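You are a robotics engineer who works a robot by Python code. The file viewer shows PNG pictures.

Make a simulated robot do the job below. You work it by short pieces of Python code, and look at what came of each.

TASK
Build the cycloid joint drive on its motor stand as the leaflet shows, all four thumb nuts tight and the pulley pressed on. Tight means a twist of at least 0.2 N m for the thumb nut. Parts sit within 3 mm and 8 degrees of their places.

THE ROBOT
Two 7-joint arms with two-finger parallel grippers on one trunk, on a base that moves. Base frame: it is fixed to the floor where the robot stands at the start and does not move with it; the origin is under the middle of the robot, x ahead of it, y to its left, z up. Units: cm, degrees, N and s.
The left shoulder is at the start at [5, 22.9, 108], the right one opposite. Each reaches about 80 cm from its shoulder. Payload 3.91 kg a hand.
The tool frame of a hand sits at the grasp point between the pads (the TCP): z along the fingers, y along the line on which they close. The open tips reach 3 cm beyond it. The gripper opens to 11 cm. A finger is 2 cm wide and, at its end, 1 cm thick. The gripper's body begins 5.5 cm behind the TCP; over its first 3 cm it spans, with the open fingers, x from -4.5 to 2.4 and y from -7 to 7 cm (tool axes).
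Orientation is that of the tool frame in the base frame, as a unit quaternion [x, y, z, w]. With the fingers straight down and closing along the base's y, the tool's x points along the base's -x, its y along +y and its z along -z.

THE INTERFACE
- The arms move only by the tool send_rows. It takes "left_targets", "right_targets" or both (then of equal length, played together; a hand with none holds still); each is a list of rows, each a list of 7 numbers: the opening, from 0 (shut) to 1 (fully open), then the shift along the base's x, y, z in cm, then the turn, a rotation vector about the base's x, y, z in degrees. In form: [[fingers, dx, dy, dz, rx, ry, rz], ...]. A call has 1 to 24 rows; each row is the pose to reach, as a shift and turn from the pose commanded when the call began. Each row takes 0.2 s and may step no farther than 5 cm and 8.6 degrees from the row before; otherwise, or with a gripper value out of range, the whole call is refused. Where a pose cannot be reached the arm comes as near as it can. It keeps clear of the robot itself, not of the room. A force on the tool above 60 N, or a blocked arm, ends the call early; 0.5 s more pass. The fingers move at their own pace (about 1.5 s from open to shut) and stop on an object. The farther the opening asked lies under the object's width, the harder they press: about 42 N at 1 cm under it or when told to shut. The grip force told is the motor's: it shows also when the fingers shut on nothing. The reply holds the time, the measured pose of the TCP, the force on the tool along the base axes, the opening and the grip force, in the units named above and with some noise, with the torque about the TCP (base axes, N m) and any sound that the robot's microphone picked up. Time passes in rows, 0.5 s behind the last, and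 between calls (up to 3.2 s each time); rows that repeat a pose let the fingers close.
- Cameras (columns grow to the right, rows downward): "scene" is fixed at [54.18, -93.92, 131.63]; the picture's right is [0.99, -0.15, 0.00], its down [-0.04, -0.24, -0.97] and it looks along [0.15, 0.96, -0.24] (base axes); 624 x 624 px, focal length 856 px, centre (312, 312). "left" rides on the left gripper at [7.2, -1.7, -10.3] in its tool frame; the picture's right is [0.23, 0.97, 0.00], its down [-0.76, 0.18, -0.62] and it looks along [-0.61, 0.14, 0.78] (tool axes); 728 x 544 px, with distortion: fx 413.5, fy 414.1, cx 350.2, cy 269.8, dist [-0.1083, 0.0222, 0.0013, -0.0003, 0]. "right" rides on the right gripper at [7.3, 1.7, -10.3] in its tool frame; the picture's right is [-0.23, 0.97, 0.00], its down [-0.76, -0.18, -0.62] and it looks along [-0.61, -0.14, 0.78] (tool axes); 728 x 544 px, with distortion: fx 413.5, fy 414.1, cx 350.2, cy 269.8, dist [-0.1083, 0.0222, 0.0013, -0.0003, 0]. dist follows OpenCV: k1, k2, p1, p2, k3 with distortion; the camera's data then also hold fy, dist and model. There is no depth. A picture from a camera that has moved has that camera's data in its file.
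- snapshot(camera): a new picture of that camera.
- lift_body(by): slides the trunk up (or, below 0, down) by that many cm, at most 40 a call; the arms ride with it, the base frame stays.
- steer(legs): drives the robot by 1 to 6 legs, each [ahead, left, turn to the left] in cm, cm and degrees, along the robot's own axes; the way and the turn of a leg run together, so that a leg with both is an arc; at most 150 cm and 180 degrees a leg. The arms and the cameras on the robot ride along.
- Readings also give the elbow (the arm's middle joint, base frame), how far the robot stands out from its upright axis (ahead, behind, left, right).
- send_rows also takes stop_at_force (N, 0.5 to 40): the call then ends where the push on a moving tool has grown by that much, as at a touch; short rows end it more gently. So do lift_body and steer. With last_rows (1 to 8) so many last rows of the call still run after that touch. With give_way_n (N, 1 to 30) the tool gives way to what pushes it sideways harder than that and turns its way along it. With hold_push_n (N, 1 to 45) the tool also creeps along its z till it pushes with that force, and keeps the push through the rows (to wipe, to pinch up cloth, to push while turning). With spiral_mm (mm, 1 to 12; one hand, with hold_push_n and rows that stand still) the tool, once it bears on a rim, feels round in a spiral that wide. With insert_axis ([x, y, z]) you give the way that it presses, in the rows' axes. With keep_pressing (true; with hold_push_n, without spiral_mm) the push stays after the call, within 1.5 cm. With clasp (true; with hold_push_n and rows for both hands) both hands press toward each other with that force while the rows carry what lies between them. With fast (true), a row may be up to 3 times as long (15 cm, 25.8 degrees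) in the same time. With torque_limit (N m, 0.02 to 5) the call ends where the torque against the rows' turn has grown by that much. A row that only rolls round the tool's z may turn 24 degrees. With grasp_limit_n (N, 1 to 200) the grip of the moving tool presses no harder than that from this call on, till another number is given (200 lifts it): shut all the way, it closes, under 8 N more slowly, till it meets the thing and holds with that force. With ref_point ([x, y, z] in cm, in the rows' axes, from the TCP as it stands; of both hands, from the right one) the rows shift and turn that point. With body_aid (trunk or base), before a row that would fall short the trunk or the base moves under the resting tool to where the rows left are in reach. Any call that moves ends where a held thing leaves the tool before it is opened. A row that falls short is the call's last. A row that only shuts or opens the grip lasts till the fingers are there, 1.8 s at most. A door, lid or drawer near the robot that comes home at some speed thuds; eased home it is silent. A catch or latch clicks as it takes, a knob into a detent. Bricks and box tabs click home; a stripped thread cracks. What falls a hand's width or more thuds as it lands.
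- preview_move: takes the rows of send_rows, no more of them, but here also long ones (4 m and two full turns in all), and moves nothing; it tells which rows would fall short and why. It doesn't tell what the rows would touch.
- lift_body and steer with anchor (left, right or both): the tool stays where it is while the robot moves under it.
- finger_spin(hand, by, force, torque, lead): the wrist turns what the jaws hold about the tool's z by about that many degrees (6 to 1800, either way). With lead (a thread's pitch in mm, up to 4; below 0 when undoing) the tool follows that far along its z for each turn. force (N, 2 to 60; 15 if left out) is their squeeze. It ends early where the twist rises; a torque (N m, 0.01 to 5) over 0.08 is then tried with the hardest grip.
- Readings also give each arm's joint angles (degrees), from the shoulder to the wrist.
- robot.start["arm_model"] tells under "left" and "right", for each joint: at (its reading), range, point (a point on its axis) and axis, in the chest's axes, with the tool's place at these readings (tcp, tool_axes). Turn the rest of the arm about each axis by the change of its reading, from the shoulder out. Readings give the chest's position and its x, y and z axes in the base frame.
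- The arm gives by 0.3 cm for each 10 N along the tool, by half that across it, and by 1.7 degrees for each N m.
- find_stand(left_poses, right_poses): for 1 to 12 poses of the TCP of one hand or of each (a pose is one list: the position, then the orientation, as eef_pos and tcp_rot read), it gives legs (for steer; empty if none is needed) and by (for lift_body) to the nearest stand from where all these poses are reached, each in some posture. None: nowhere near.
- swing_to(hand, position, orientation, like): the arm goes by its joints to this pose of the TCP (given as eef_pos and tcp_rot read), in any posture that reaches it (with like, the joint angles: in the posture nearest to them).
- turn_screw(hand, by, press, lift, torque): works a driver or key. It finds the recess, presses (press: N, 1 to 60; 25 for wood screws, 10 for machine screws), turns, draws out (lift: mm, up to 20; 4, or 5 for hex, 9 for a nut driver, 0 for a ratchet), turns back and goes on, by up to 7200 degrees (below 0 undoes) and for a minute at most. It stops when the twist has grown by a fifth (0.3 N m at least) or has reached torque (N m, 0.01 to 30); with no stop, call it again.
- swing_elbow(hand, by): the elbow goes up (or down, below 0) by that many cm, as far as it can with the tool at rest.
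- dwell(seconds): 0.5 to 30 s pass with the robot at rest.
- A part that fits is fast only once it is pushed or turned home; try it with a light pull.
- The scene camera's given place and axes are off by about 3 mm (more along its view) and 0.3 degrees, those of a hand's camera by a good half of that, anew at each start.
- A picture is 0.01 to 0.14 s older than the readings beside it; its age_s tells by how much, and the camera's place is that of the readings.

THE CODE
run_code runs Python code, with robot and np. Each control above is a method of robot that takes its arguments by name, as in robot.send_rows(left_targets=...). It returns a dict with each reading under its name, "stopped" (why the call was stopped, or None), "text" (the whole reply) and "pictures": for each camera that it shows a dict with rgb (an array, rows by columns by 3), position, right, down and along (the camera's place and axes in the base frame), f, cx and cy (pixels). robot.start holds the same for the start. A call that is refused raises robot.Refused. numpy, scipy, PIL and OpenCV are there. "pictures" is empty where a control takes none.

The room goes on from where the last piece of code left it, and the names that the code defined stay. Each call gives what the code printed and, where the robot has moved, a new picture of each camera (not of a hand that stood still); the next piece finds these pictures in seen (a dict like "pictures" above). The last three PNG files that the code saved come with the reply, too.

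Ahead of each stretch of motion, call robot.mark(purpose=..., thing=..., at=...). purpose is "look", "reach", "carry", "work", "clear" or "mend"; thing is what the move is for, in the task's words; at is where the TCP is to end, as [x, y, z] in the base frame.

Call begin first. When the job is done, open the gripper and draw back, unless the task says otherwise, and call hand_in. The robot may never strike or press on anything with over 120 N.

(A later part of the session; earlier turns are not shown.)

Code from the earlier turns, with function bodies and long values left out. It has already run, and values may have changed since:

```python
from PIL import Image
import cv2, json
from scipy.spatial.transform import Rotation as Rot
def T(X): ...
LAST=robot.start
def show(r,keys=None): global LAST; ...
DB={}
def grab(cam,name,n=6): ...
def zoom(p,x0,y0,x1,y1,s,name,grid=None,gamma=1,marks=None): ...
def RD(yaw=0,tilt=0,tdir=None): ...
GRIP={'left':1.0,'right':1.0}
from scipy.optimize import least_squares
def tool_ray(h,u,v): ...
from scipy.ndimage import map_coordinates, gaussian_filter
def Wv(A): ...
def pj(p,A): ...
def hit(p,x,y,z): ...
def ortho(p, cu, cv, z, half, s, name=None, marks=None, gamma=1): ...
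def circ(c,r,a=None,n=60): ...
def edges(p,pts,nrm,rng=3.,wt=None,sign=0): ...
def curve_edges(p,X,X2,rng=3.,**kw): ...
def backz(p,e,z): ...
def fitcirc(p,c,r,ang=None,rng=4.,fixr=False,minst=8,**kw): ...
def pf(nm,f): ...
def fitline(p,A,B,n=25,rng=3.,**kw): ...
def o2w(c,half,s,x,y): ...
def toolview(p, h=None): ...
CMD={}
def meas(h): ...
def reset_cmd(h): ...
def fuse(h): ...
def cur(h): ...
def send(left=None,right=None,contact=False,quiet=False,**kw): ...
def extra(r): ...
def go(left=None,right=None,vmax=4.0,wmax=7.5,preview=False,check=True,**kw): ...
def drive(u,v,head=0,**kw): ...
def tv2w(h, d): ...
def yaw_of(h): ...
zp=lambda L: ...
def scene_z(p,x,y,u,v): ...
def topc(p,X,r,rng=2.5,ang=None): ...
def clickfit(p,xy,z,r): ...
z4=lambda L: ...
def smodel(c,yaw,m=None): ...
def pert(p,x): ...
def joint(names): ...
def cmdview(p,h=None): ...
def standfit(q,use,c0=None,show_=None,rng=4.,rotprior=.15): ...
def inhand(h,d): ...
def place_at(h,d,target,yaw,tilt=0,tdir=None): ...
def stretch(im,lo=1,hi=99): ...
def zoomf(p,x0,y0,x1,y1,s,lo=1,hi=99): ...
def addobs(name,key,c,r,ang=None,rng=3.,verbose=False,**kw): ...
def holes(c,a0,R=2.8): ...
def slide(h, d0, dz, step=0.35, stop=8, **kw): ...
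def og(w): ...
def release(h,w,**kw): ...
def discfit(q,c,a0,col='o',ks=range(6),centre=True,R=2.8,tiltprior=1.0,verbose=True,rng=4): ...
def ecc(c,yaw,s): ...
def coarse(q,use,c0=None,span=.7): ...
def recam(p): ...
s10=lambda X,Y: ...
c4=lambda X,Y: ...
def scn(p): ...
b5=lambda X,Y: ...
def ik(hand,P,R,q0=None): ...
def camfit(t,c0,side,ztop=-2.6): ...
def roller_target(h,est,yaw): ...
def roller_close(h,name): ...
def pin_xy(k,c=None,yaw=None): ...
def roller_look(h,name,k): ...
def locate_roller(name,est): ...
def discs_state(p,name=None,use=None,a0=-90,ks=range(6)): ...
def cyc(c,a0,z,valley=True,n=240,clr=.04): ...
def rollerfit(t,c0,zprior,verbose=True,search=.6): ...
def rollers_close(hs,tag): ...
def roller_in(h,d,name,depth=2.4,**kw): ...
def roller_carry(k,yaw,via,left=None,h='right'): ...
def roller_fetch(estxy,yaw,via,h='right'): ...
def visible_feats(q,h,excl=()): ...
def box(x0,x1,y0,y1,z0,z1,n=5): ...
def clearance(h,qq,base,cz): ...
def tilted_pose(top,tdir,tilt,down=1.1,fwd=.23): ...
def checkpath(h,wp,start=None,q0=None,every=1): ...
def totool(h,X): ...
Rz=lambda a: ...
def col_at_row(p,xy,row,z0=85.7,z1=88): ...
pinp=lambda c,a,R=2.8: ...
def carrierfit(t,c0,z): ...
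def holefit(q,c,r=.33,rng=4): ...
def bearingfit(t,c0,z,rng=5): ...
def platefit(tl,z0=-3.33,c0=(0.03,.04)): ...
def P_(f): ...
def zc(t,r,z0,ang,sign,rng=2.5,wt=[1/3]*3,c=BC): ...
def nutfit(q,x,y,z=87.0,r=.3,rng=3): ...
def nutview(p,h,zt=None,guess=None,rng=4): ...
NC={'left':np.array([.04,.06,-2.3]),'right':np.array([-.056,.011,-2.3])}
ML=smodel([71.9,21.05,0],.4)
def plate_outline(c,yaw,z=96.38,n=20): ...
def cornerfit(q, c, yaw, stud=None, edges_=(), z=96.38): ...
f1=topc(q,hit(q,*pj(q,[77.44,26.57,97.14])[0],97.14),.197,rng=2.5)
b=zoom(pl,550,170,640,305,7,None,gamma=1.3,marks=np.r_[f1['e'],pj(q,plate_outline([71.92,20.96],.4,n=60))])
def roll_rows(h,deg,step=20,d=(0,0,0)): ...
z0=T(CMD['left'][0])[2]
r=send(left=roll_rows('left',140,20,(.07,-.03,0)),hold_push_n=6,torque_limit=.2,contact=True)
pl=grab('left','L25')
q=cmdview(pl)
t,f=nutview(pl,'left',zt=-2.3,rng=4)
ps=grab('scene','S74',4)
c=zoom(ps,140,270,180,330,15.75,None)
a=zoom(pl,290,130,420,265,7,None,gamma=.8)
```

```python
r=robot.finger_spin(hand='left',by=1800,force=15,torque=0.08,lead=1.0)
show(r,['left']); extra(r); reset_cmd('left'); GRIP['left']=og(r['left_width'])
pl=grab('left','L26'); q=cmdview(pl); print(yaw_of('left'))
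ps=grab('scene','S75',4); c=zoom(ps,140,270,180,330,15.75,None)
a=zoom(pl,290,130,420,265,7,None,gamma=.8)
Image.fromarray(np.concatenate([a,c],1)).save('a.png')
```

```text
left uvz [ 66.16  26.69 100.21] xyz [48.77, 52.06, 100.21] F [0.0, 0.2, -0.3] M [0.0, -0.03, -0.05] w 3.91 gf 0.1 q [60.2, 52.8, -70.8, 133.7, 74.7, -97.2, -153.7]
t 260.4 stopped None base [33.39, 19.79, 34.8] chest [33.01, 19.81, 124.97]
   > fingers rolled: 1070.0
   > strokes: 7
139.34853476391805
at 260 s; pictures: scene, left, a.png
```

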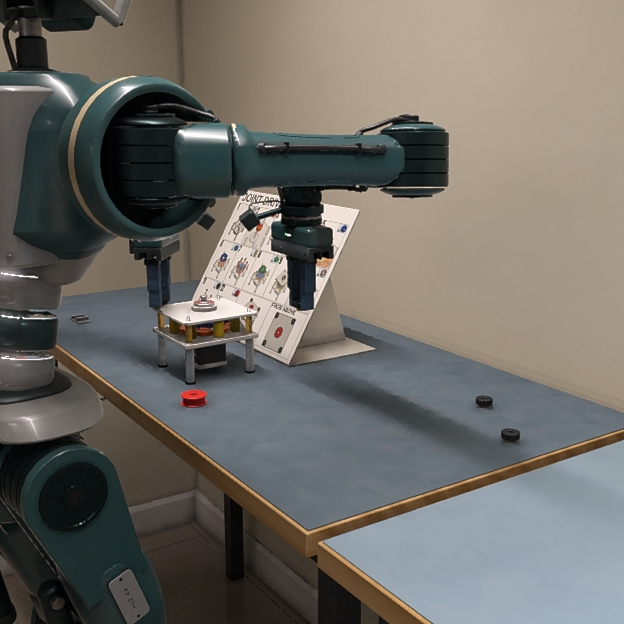

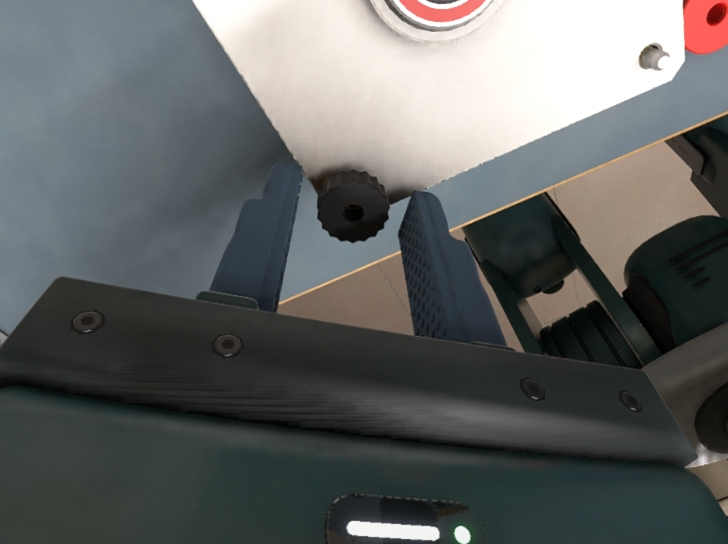

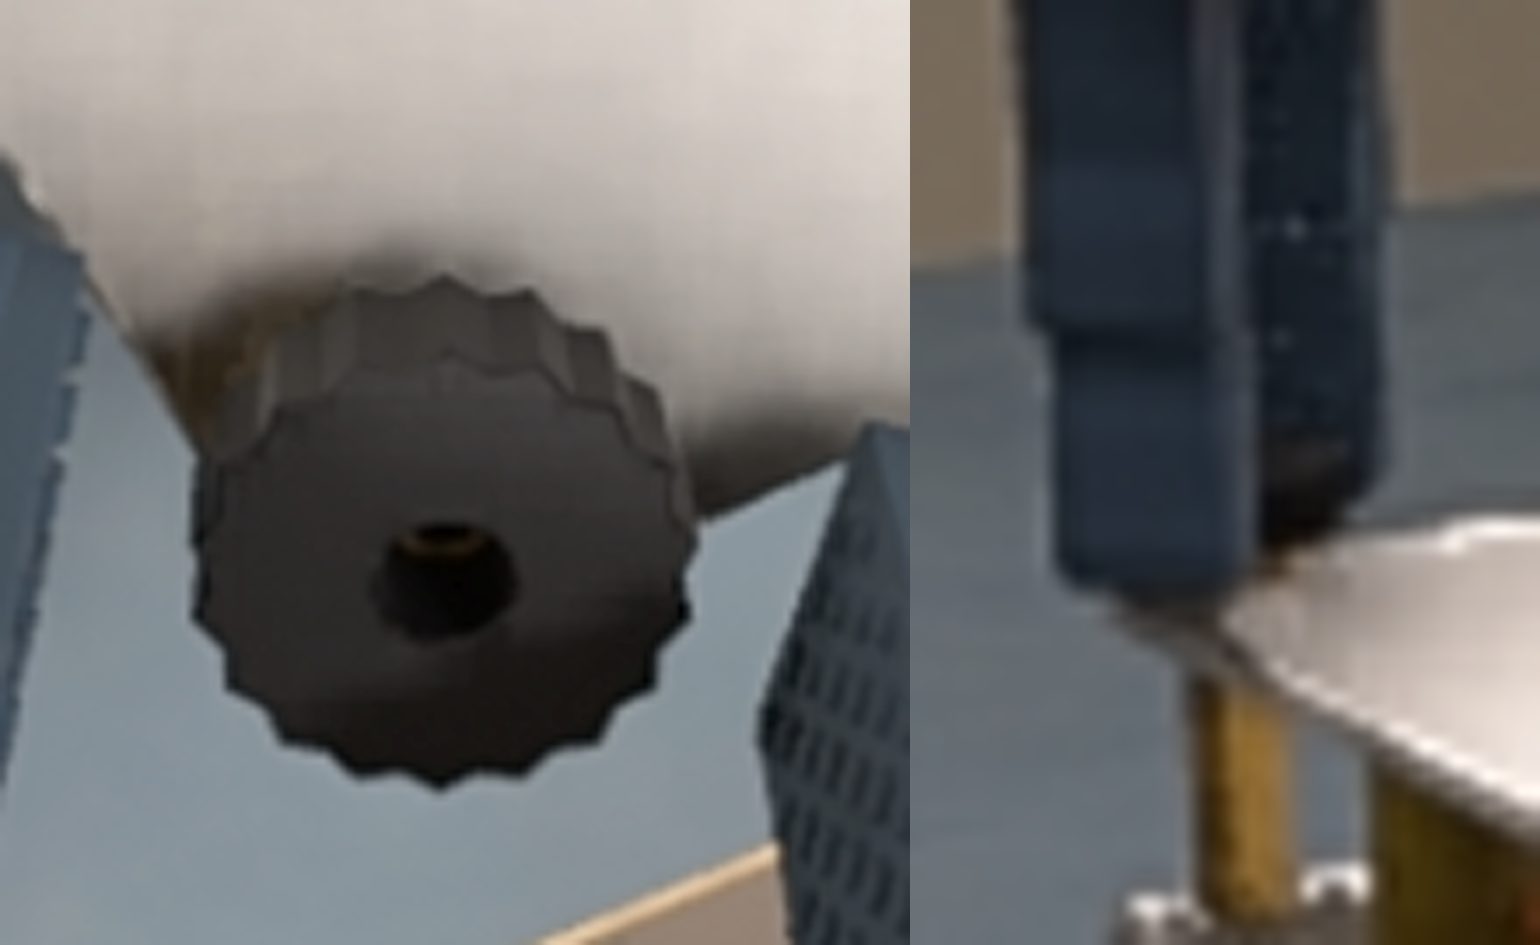

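```python
print(r['text'])
def plate_depth(p,h,yawrel,corner,z0):
    pass
for n in ('L25','L26'):
    p_=DB[n]; t=toolview(p_); q=recam(p_)
    f=fitcirc(t,[.05,.06,-2.3],.36,ang=np.arange(0,360,10),rng=4,wt=[1/3]*3,sign=-1,minst=1.5)
    # far rim of the knurl against the background
    fo=fitcirc(t,f['c'],1.22,ang=np.arange(-50,51,1.5),rng=3,wt=[1/3]*3,sign=-1,minst=3,fixr=True)
    print(n,P_(f),P_(fo),T(p_['tcp']))
    M=smodel([71.8,21.05,0],.4); uv=pj(q,M['s3'])[0]
    x,y=dict(L25=(652,8),L26=(663,63))[n]
    for z in (-3.0,-3.3,-3.6):
        fs=topc(t,hit(t,x,y,z),.197,rng=2); print('  s3',fs['c'],fs['r'],'dist',np.hypot(*(fs['c'][:2]-[.05,.06])).round(3))
```

```text
time: 260.4
left_eef_pos: [48.77, 52.06, 100.21]
left_tcp_rot: [0.99, -0.137, 0.003, 0.012]
left_force: [0.0, 0.2, -0.3]
left_mean force: [-0.11, -0.05, 0.01]
left_moment: [0.0, -0.03, -0.05]
left_width: 3.91
left_finger_force: 0.1
left_joint angles: [60.2, 52.8, -70.8, 133.7, 74.7, -97.2, -153.7]
left_elbow: [25.35, 71.07, 115.41]
right_eef_pos: [71.33, 36.37, 102.7]
right_tcp_rot: [-0.216, 0.976, 0.001, 0.0]
right_force: [-0.1, 0.4, 0.3]
right_mean force: [0.11, 0.02, 0.0]
right_moment: [0.0, -0.01, 0.01]
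right_width: 2.31
right_finger_force: 42.0
right_joint angles: [89.2, 30.9, -95.3, 108.7, -92.6, 84.7, -92.0]
right_elbow: [80.93, 7.93, 124.37]
trunk travel left (down, up): [-46.9, 3.4]
robot x, y, heading: [33.39, 19.79, 34.8]
stands out: [45.5, 29.5, 53.0, 43.0]
chest position: [33.01, 19.81, 124.97]
chest axes: [[0.8197, 0.5727, 0.0], [-0.5727, 0.8197, 0.0], [0.0, 0.0, 1.0]]
fingers rolled: 1070.0
strokes: 7
L25 {'c': array([ 0.054,  0.056, -2.3  ]), 'r': np.float64(0.37), 'mad': 0.0116, 'n': 36} {'c': array([ 0.045,  0.05 , -2.3  ]), 'r': 1.22, 'mad': 0.0231, 'n': 68} [ 66.16538118  26.66023317 100.44      ]
  s3 [-8.47   7.049 -3.   ] 0.188 dist 11.02
  s3 [-8.498  7.247 -3.3  ] 0.192 dist 11.168
  s3 [-8.525  7.445 -3.6  ] 0.196 dist 11.317
L26 {'c': array([ 0.012,  0.076, -2.3  ]), 'r': np.float64(0.361), 'mad': 0.0097, 'n': 36} {'c': array([ 0.017,  0.029, -2.3  ]), 'r': 1.22, 'mad': 0.0213, 'n': 68} [ 66.15566102  26.68679477 100.21      ]
  s3 [-7.277  8.334 -3.   ] 0.188 dist 11.052
  s3 [-7.277  8.561 -3.3  ] 0.192 dist 11.223
  s3 [-7.278  8.787 -3.6  ] 0.196 dist 11.396
at 260 s; pictures: none, as the robot has not moved
```

```python
def Rz_(deg): return Rot.from_euler('z',deg,degrees=True).as_matrix()
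def upright(h): return RD(yaw_of(h))
def wind_rows(h,deg,g,d=(0,0,0),straighten=True,step=23.5):
    # deg>0: anticlockwise seen from above
    R0=CMD[h][1]; R1=upright(h) if straighten else R0; d=Wv(np.array(d,float)); n=int(np.ceil(abs(deg)/step))
    rv=lambda R:np.degrees(Rot.from_matrix(R@R0.T).as_rotvec())
    rows=[[g,*d,*rv(R1)]] if (straighten or np.linalg.norm(d)>0 or abs(g-GRIP[h])>1e-6) else []
    for i in range(n): rows.append([g,*d,*rv(R1@Rz_(-deg*(i+1)/n))])
    return [[float(x) for x in r_] for r_ in rows]
print(CMD['left'][1].round(3), tv2w('left',[0,0,-3])-[0,0,-3])
# keep the nut's middle (2.7 cm along the tool) in place when straightening
dn=T(tv2w('left',[0.015-.03,.05-.04,-2.7])-[0,0,-2.7]); print(dn)
rows=wind_rows('left',310,og(3.9),d=[dn[0],dn[1],-.05])
print(robot.preview_move(left_targets=rows)['text'])
```

```text
[[ 0.962 -0.272  0.003]
 [-0.271 -0.962 -0.025]
 [ 0.009  0.023 -1.   ]] [ 0.00796379 -0.07381819  0.0009189 ]
[-0.01660558 -0.08063336  0.00119517]
left hand would fall short: row 10, 11, 12, 13, 14, 15 (row 10: joint 7 at its end (1 is at the shoulder); short by 0.0 cm and 136.0 degrees; another posture of the arm reaches the last pose; with body_aid the robot looks for a place from which the rows are in reach)
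at 260 s; pictures: scene
```

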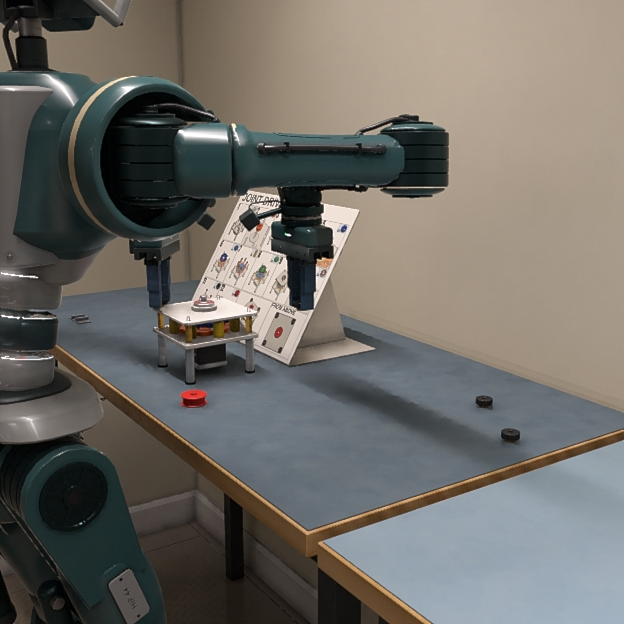

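```python
def wind_rows(h,deg,g,d=(0,0,0),straighten=True,step=23.5):
    R0=CMD[h][1]; R1=upright(h) if straighten else R0; d=Wv(np.array(d,float)); n=int(np.ceil(abs(deg)/step))
    def rv(R,a):
        v=np.degrees(Rot.from_matrix(R@R0.T).as_rotvec())
        if abs(a)>90 and v[2]*a<0: v=v-360*v/np.linalg.norm(v)
        return v
    rows=[[g,*d,*rv(R1,0)]] if (straighten or np.linalg.norm(d)>0 or abs(g-GRIP[h])>1e-6) else []
    for i in range(n): a=deg*(i+1)/n; rows.append([g,*d,*rv(R1@Rz_(-a),a)])
    return [[float(x) for x in r_] for r_ in rows]
rows=wind_rows('left',300,og(3.9),d=[dn[0],dn[1],-.05]); print(np.round(rows,2))
print(robot.preview_move(left_targets=rows)['text'])
```

```text
[[ 3.5000e-01  2.0000e-02 -8.0000e-02 -5.0000e-02  1.4100e+00  1.5000e-01
   1.0000e-02]
 [ 3.5000e-01  2.0000e-02 -8.0000e-02 -5.0000e-02  1.3600e+00  4.3000e-01
   2.3080e+01]
 [ 3.5000e-01  2.0000e-02 -8.0000e-02 -5.0000e-02  1.2700e+00  7.1000e-01
   4.6160e+01]
 [ 3.5000e-01  2.0000e-02 -8.0000e-02 -5.0000e-02  1.1400e+00  9.9000e-01
   6.9230e+01]
 [ 3.5000e-01  2.0000e-02 -8.0000e-02 -5.0000e-02  9.7000e-01  1.2500e+00
   9.2310e+01]
 [ 3.5000e-01  2.0000e-02 -8.0000e-02 -5.0000e-02  7.4000e-01  1.5200e+00
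   1.1538e+02]
 [ 3.5000e-01  2.0000e-02 -8.0000e-02 -5.0000e-02  4.6000e-01  1.7700e+00
   1.3846e+02]
 [ 3.5000e-01  2.0000e-02 -8.0000e-02 -5.0000e-02  1.1000e-01  2.0200e+00
   1.6153e+02]
 [ 3.5000e-01  2.0000e-02 -8.0000e-02 -5.0000e-02 -3.4000e-01  2.2600e+00
   1.8461e+02]
 [ 3.5000e-01  2.0000e-02 -8.0000e-02 -5.0000e-02 -9.1000e-01  2.4900e+00
   2.0768e+02]
 [ 3.5000e-01  2.0000e-02 -8.0000e-02 -5.0000e-02 -1.6500e+00  2.6900e+00
   2.3075e+02]
 [ 3.5000e-01  2.0000e-02 -8.0000e-02 -5.0000e-02 -2.6800e+00  2.8700e+00
   2.5382e+02]
 [ 3.5000e-01  2.0000e-02 -8.0000e-02 -5.0000e-02 -4.2100e+00  2.9900e+00
   2.7687e+02]
 [ 3.5000e-01  2.0000e-02 -8.0000e-02 -5.0000e-02 -6.7900e+00  3.0000e+00
   2.9990e+02]]
every row is in reach
at 260 s; pictures: scene
```

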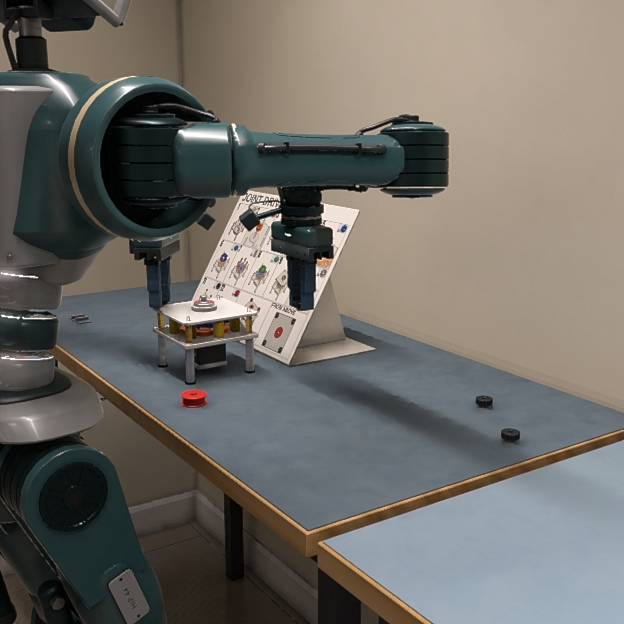

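```python
r=send(left=rows)
pl=grab('left','L27'); t=toolview(pl)
f=fitcirc(t,[.03,.04,-2.3],.36,ang=np.arange(0,360,10),rng=5,wt=[1/3]*3,sign=-1,minst=1.5); print(P_(f),yaw_of('left'),CMD['left'][1][:,2],meas('left')[1][:,2])
print([l for l in r['text'].split('\n') if 'joints allow' in l])
if np.abs(f['c'][:2]-[.03,.04]).max()<.16:
    d=tv2w('left',[0,f['c'][1]-.05,0])
    r=send(left=[[og(1.2),*d,0,0,0]],grasp_limit_n=14,contact=True)
    rows=wind_rows('left',-305,GRIP['left'],straighten=False,step=16)
    y0=LAST['left_joint angles'][6]
    r=send(left=rows,hold_push_n=2,torque_limit=.08,contact=True); print('turned',y0-LAST['left_joint angles'][6])
pl=grab('left','L28')
ps=grab('scene','S76',4); c=zoom(ps,140,270,180,330,15.75,None)
a=zoom(pl,290,130,420,265,7,None,gamma=.8)
Image.fromarray(np.concatenate([a,c],1)).save('a.png')
```

```text
left uvz [ 66.31  26.62 100.03] xyz [48.94, 52.06, 100.03] F [-0.2, 0.4, 0.1] M [-0.01, -0.03, -0.03] w 3.91 gf 0.1 q [52.4, 49.4, -62.6, 133.9, 70.7, -104.3, 146.0]
t 263.7 stopped None base [33.39, 19.79, 34.8] chest [33.0, 19.81, 124.99]
{'c': array([ 0.067,  0.068, -2.3  ]), 'r': np.float64(0.347), 'mad': 0.0057, 'n': 36} 79.58095805911658 [-9.92610427e-04  2.06475644e-03 -9.99997376e-01] [-0.00194485  0.00402562 -0.99999001]
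["left joints allow a turn about the tool's z of: [320.0, -30.0]"]
left uvz [ 66.3   26.63 100.02] xyz [48.93, 52.07, 100.02] F [-0.3, 0.6, 0.1] M [-0.06, 0.02, 0.03] w 2.52 gf 11.3 q [52.4, 49.4, -62.6, 133.9, 70.7, -104.3, 145.6]
t 265.2 stopped None base [33.39, 19.79, 34.8] chest [33.01, 19.81, 124.99]
left uvz [ 66.19  26.64 100.07] xyz [48.82, 52.03, 100.07] F [-0.2, -0.4, 0.4] M [-0.07, -0.07, -0.08] w 2.52 gf 11.2 q [65.2, 52.7, -76.7, 133.9, 74.7, -95.3, -71.3]
t 268.9 stopped stopped in row 16 (left hand): the torque grew by the amount asked; the commanded pose is now the measured one base [33.39, 19.79, 34.8] chest [33.01, 19.81, 124.99]
turned 216.89999999999998
at 269 s; pictures: scene, left, a.png
```

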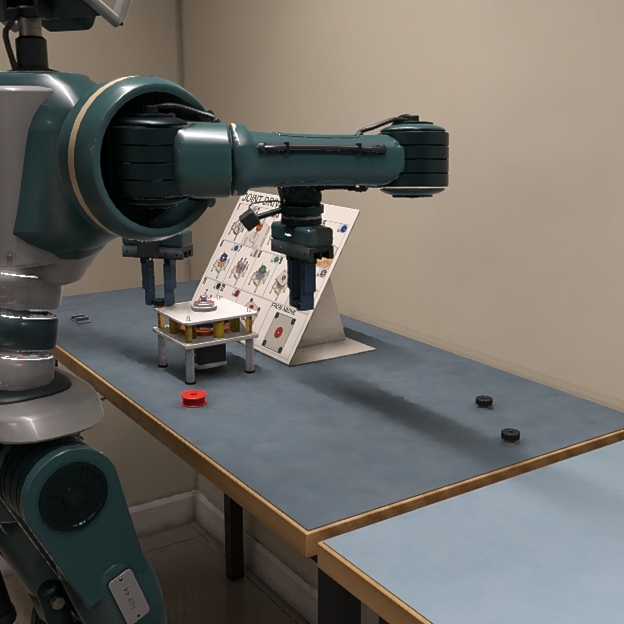

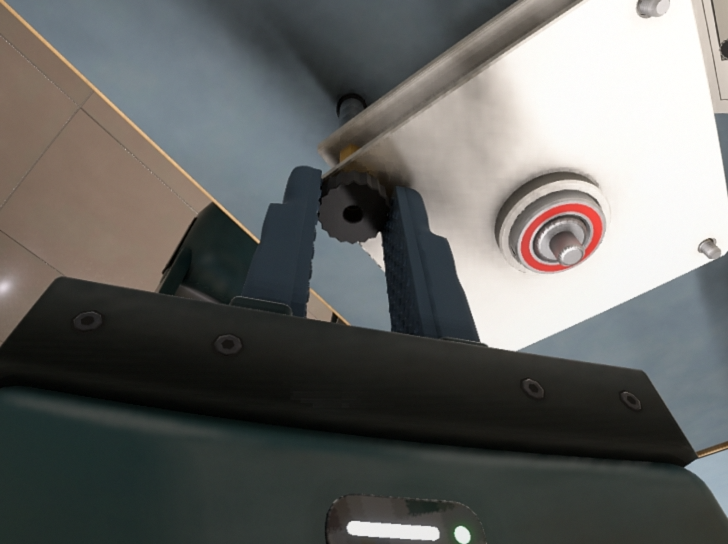

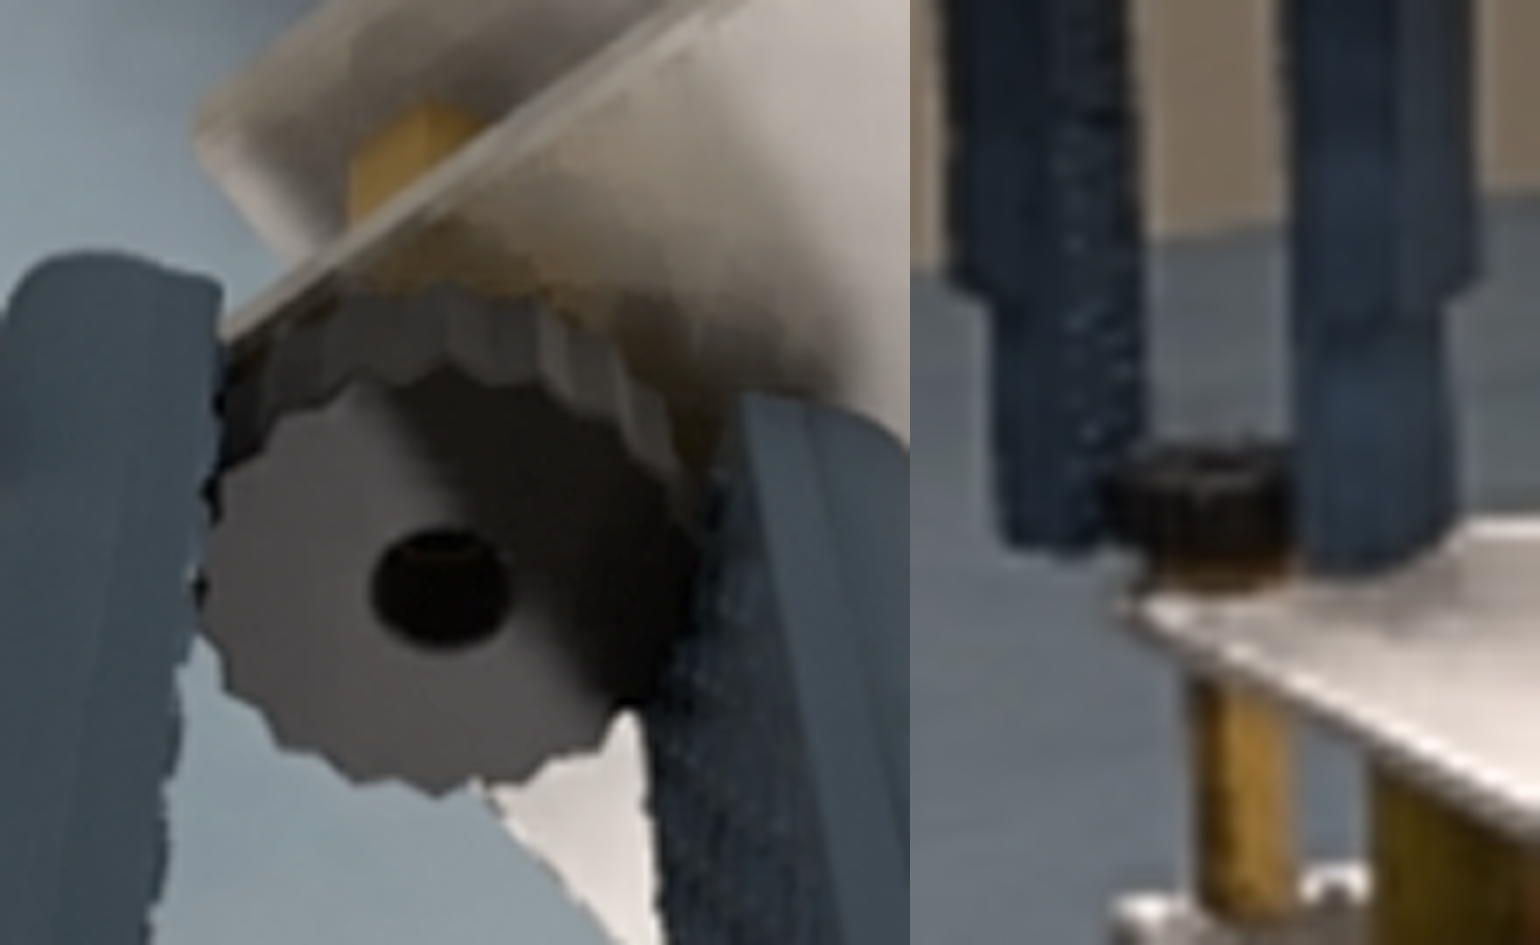

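```python
def tighten(h,lim,step=1.,n=22,grip=30):
    ax=CMD[h][1][:,2]; g=GRIP[h]; y0=yaw_of(h); j0=LAST[h+'_joint angles'][6]
    rows=[[g,0,0,0,0,0,0]]*2+[[g,0,0,0,*(ax*step*(i+1))] for i in range(n)]
    r=send(**{h:rows},torque_limit=lim,grasp_limit_n=grip,contact=True)
    print('turned',round(y0-yaw_of(h),1),'j7',round(LAST[h+'_joint angles'][6]-j0,1)); return r
r=tighten('left',.36)
print(r['text'])
pl=grab('left','L29')
ps=grab('scene','S77',4)
d=np.abs(ps['f32']-DB['S76']['f32']).mean(-1)
Image.fromarray(np.concatenate([zoom(DB['L28'],290,130,420,265,6,None,gamma=.7),zoom(pl,290,130,420,265,6,None,gamma=.7)],1)).save('a.png')
print('stand change',d[335:390,150:262].max().round(1))
```

```text
left uvz [ 66.21  26.65 100.07] xyz [48.83, 52.05, 100.07] F [-0.6, -3.6, 0.2] M [-0.15, -0.08, 0.26] w 2.48 gf 27.7 q [66.3, 52.9, -77.8, 133.7, 75.3, -94.6, -92.6]
t 274.9 stopped None base [33.39, 19.79, 34.8] chest [33.01, 19.78, 124.99]
turned 22.0 j7 -21.3
time: 274.9
left_eef_pos: [48.83, 52.05, 100.07]
left_tcp_rot: [0.929, 0.371, -0.003, 0.001]
left_force: [-0.6, -3.6, 0.2]
left_moment: [-0.15, -0.08, 0.26]
left_width: 2.48
left_finger_force: 27.7
left_joint angles: [66.3, 52.9, -77.8, 133.7, 75.3, -94.6, -92.6]
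left_elbow: [26.32, 71.48, 117.05]
right_eef_pos: [71.33, 36.34, 102.7]
right_tcp_rot: [-0.216, 0.976, 0.001, 0.0]
right_force: [-0.8, 0.3, 0.4]
right_moment: [-0.02, 0.01, 0.01]
right_width: 2.31
right_finger_force: 42.2
right_joint angles: [89.2, 30.9, -95.4, 108.7, -92.6, 84.7, -92.0]
right_elbow: [80.93, 7.93, 124.37]
left joints allow a turn about the tool's z of: [80.0, -270.0]
trunk travel left (down, up): [-46.9, 3.4]
robot x, y, heading: [33.39, 19.79, 34.8]
stands out: [45.5, 29.5, 52.7, 43.0]
chest position: [33.01, 19.78, 124.99]
chest axes: [[0.8197, 0.5727, 0.0002], [-0.5727, 0.8197, 0.0003], [0.0, -0.0004, 1.0]]
stand change 40.7
at 275 s; pictures: scene, left, a.png
```

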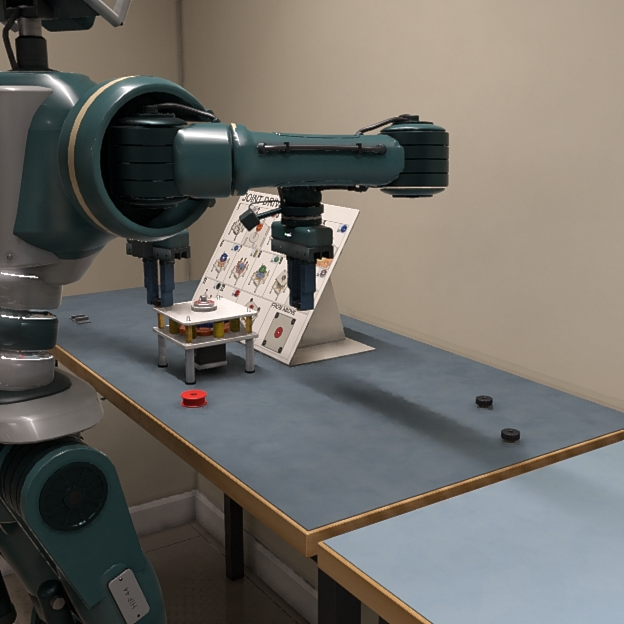

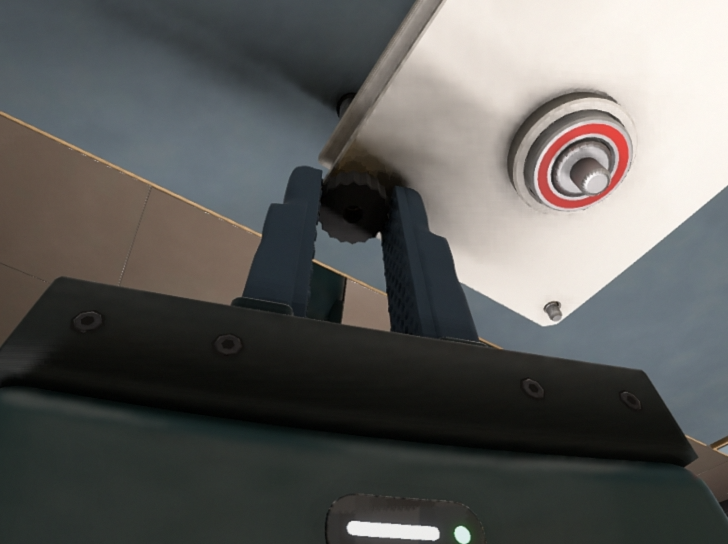

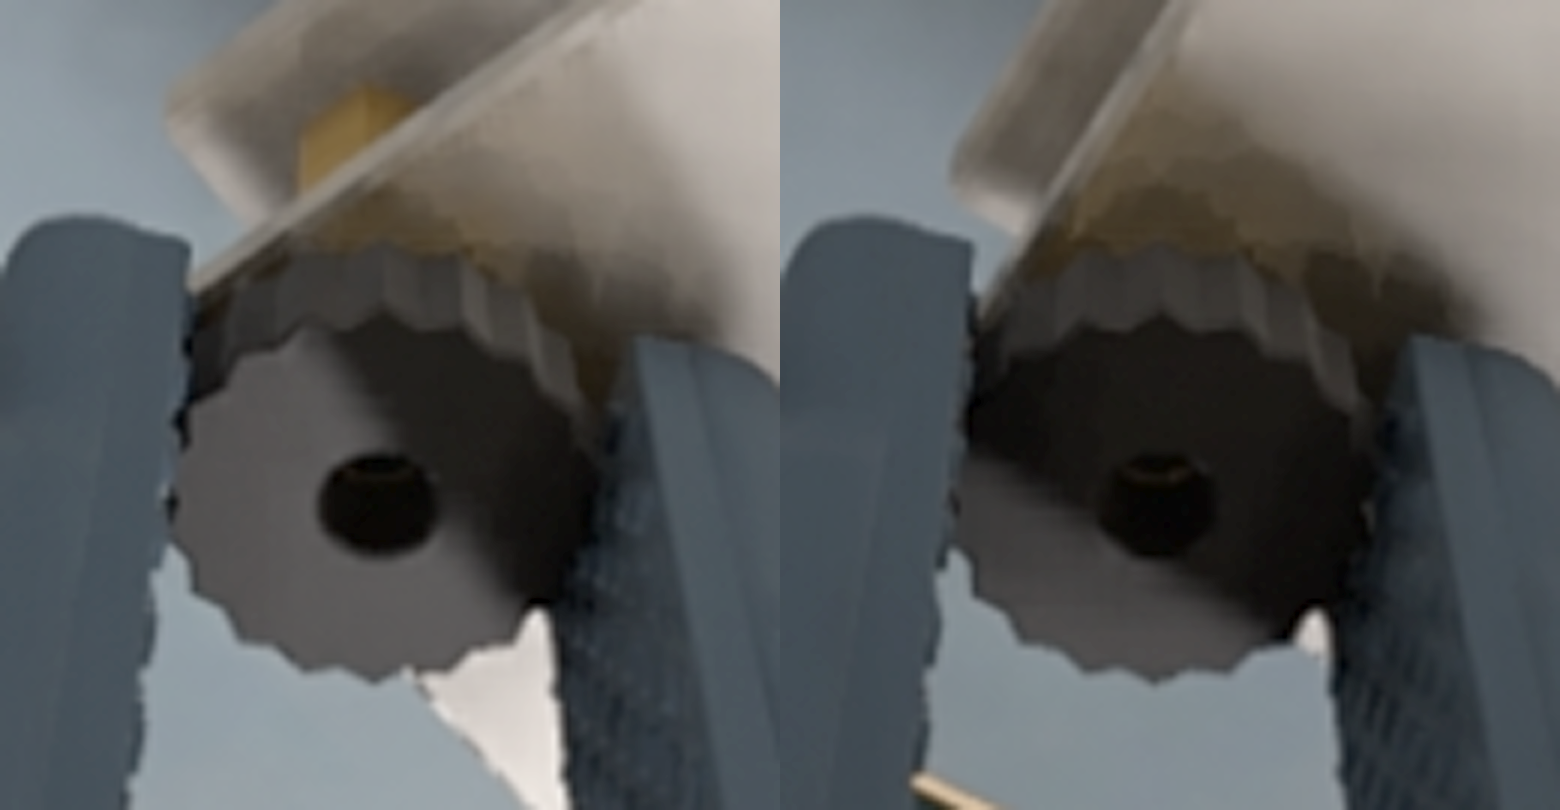

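```python
def shift(a,b,box):
    x0,y0,x1,y1=box; A=a['f32'].mean(-1).astype(np.float32); B=b['f32'].mean(-1).astype(np.float32)
    yy,xx=np.mgrid[y0:y1,x0:x1]; A0=A[y0:y1,x0:x1]
    def res(x): return (x[2]*map_coordinates(B,[yy+x[1],xx+x[0]],order=3)+x[3]-A0).ravel()
    return least_squares(res,[0,0,1,0],diff_step=None,x_scale=[1,1,.1,10]).x[:2].round(2)
boxes=dict(legL=(154,345,170,370),legM=(182,358,199,388),legR=(243,345,259,378),pulley=(178,388,212,412),nut=(498,425,524,446))
for n in ('S70','S75','S76','S77'):
    print(n,{k:shift(DB['sc_now'],DB[n],b).tolist() for k,b in boxes.items()})
d=np.abs(DB['S77']['f32']-DB['S76']['f32']).mean(-1)
Image.fromarray(cv2.resize(np.clip(d[280:400,140:270]*5,0,255).astype(np.uint8),None,fx=6,fy=6,interpolation=cv2.INTER_NEAREST)).save('a.png')
```

```text
S70 {'legL': [-0.27, -0.05], 'legM': [-0.0, -0.01], 'legR': [-0.01, -0.08], 'pulley': [0.0, 0.0], 'nut': [0.0, -0.0]}
S75 {'legL': [0.89, -0.25], 'legM': [0.0, -0.06], 'legR': [0.01, -0.0], 'pulley': [0.01, 0.02], 'nut': [-0.01, 0.02]}
S76 {'legL': [0.8, -0.12], 'legM': [-0.01, -0.07], 'legR': [0.02, 0.01], 'pulley': [0.0, 0.02], 'nut': [-0.01, -0.01]}
S77 {'legL': [-0.11, -0.2], 'legM': [-0.03, -0.07], 'legR': [0.03, 0.01], 'pulley': [0.0, 0.02], 'nut': [-0.02, 0.04]}
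at 275 s; pictures: a.png
```

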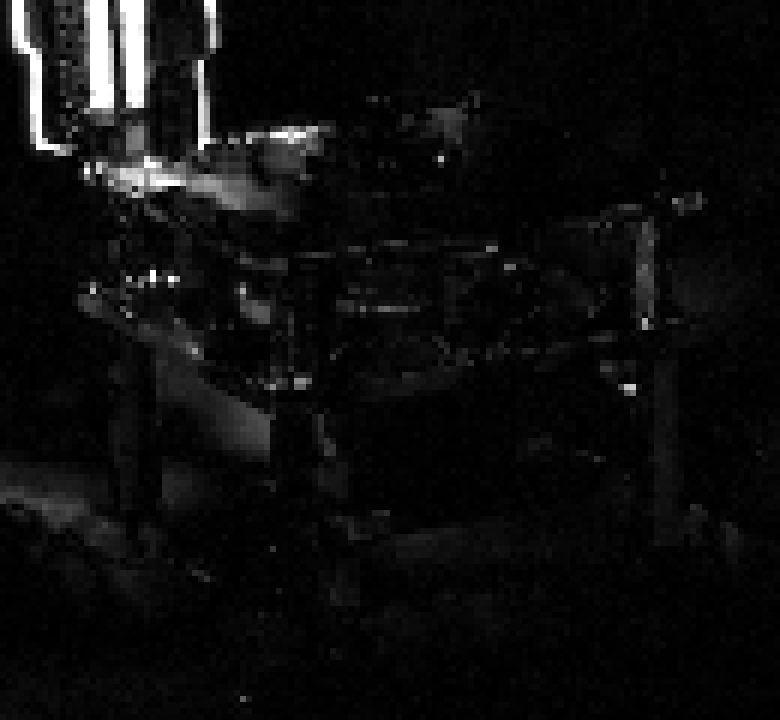

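```python
ax=CMD['left'][1][:,2]; g=GRIP['left']; y0=yaw_of('left')
rows=[[g,0,0,0,*(ax*1.5*(i+1))] for i in range(6)]
r=send(left=rows,torque_limit=.13,contact=True); print(y0-yaw_of('left'))
print([l for l in r['text'].split('\n') if 'sound' in l.lower() or 'heard' in l.lower()])
pl=grab('left','L30')
Image.fromarray(np.concatenate([zoom(DB['L29'],290,130,420,265,6,None,gamma=.6),zoom(pl,290,130,420,265,6,None,gamma=.6)],1)).save('a.png')
# pulley as seen so far
for n,(x,y) in dict(L26=(717,17)).items(): print(hit(recam(DB[n]),x,y,87.4))
sp=scn(DB['S77']); print(hit(sp,194,394,87.4))
zoom(DB['S77'],172,380,216,416,18,'b.png',grid=5)
```

```text
left uvz [ 66.25  26.67 100.07] xyz [48.86, 52.08, 100.07] F [-0.3, -0.5, 0.4] M [0.0, -0.03, 0.28] w 2.48 gf 27.6 q [66.8, 52.8, -78.4, 133.8, 75.2, -94.4, -101.6]
t 276.8 stopped None base [33.39, 19.79, 34.8] chest [33.01, 19.81, 124.99]
9.000007306901182
[]
[62.24528296  6.41696563 87.4       ]
[62.33888963  5.88091474 87.4       ]
at 277 s; pictures: scene, left, a.png, b.png
```

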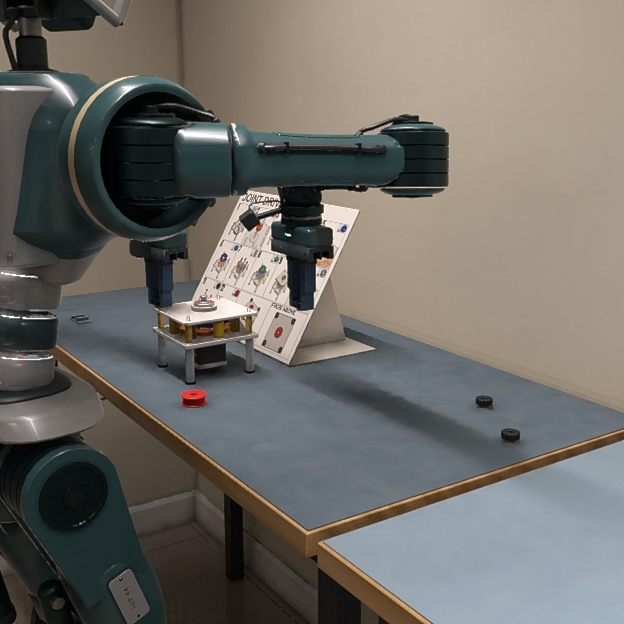

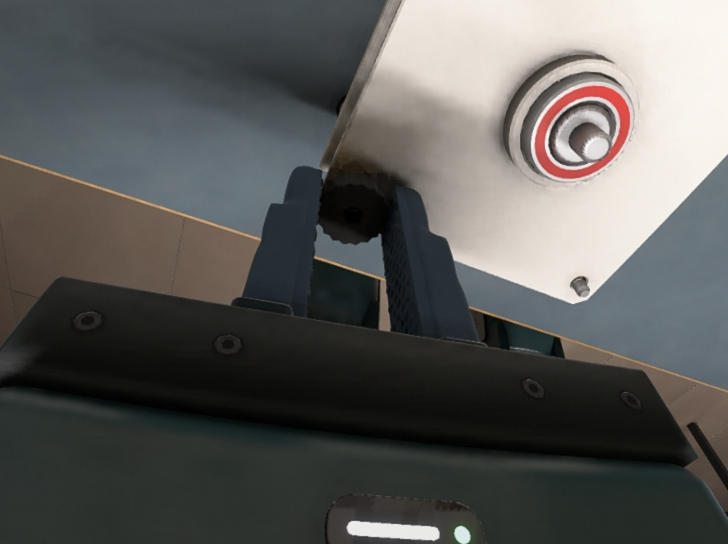

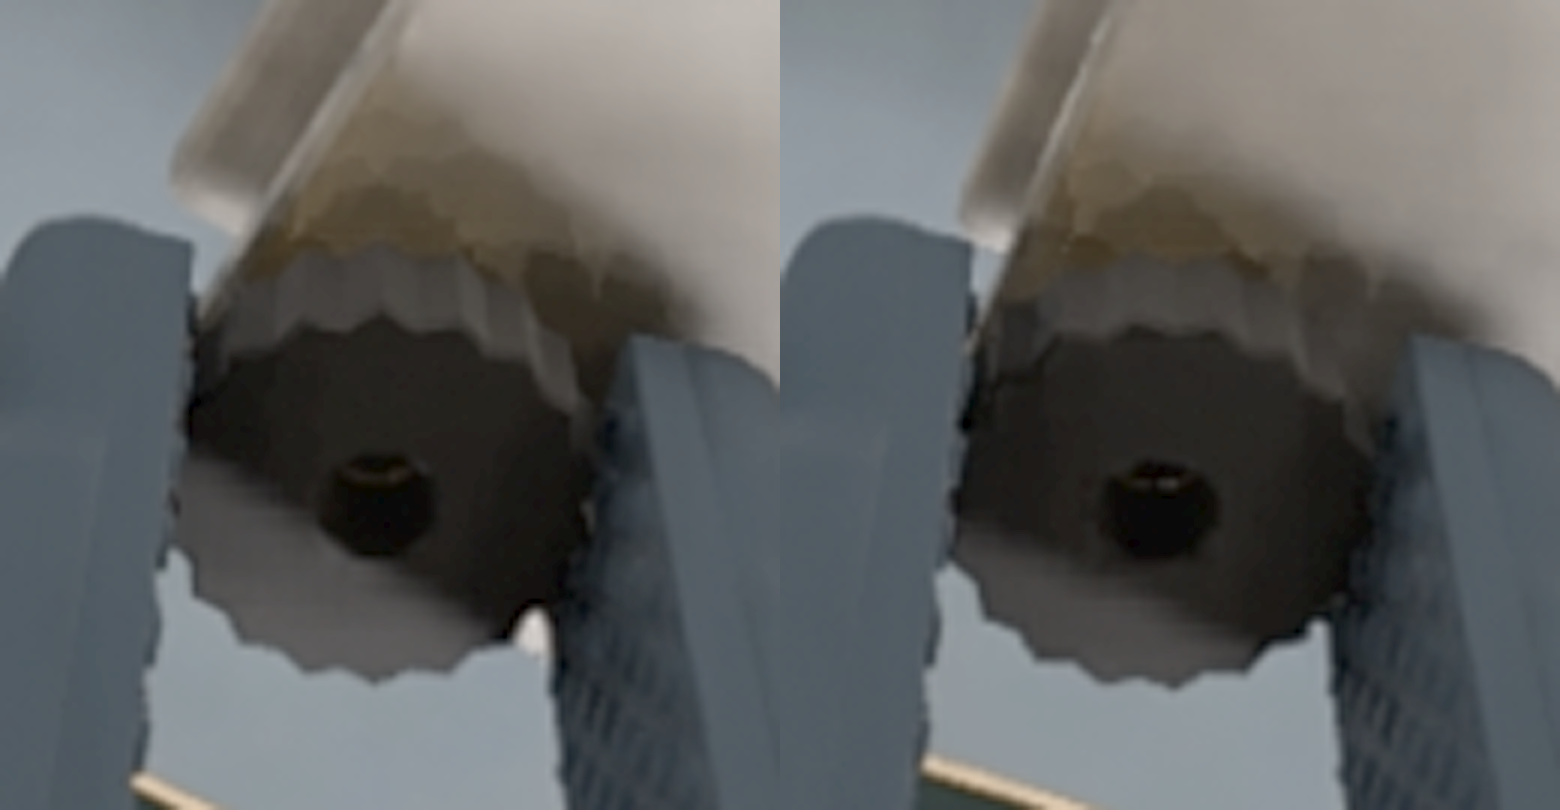

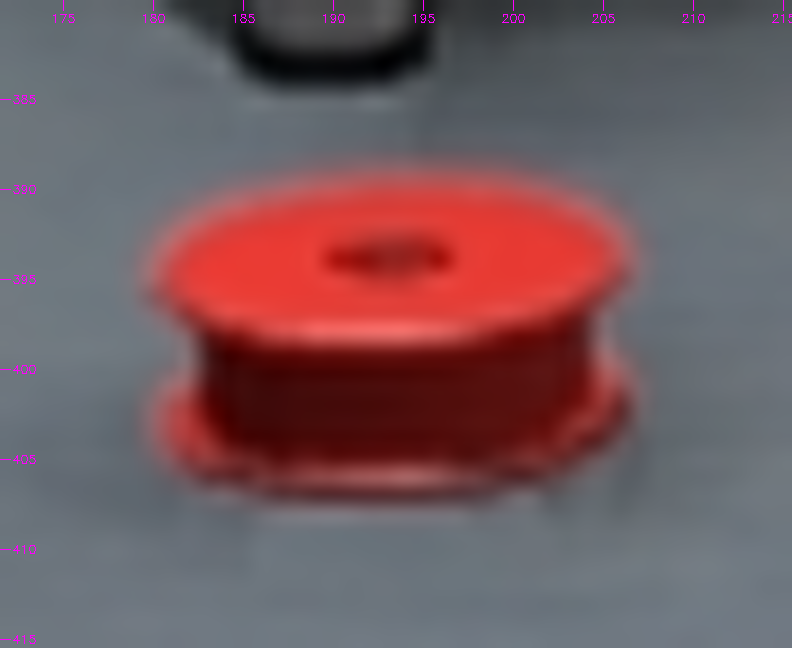

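```python
ax=CMD['left'][1][:,2]; y0=yaw_of('left')
rows=[[0,0,0,0,*(ax*2.*(i+1))] for i in range(6)]
r=send(left=rows,torque_limit=.12,grasp_limit_n=200,contact=True); print(y0-yaw_of('left'))
pl=grab('left','L31')
Image.fromarray(np.concatenate([zoom(DB['L30'],290,130,420,265,6,None,gamma=.6),zoom(pl,290,130,420,265,6,None,gamma=.6)],1)).save('a.png')
ps=grab('scene','S78',4); print({k:shift(DB['sc_now'],ps,b).tolist() for k,b in boxes.items()})
```

```text
left uvz [ 66.19  26.65 100.06] xyz [48.82, 52.04, 100.06] F [-0.9, 1.0, 0.2] M [0.02, 0.02, 0.2] w 2.43 gf 39.2 q [67.4, 52.9, -79.1, 133.9, 75.2, -94.2, -113.3]
t 278.7 stopped None base [33.39, 19.79, 34.8] chest [33.0, 19.82, 124.99]
-348.00000762843166
{'legL': [0.8, 0.03], 'legM': [-0.0, -0.02], 'legR': [0.06, 0.01], 'pulley': [0.0, 0.04], 'nut': [-0.03, -0.05]}
at 279 s; pictures: scene, left, a.png
```

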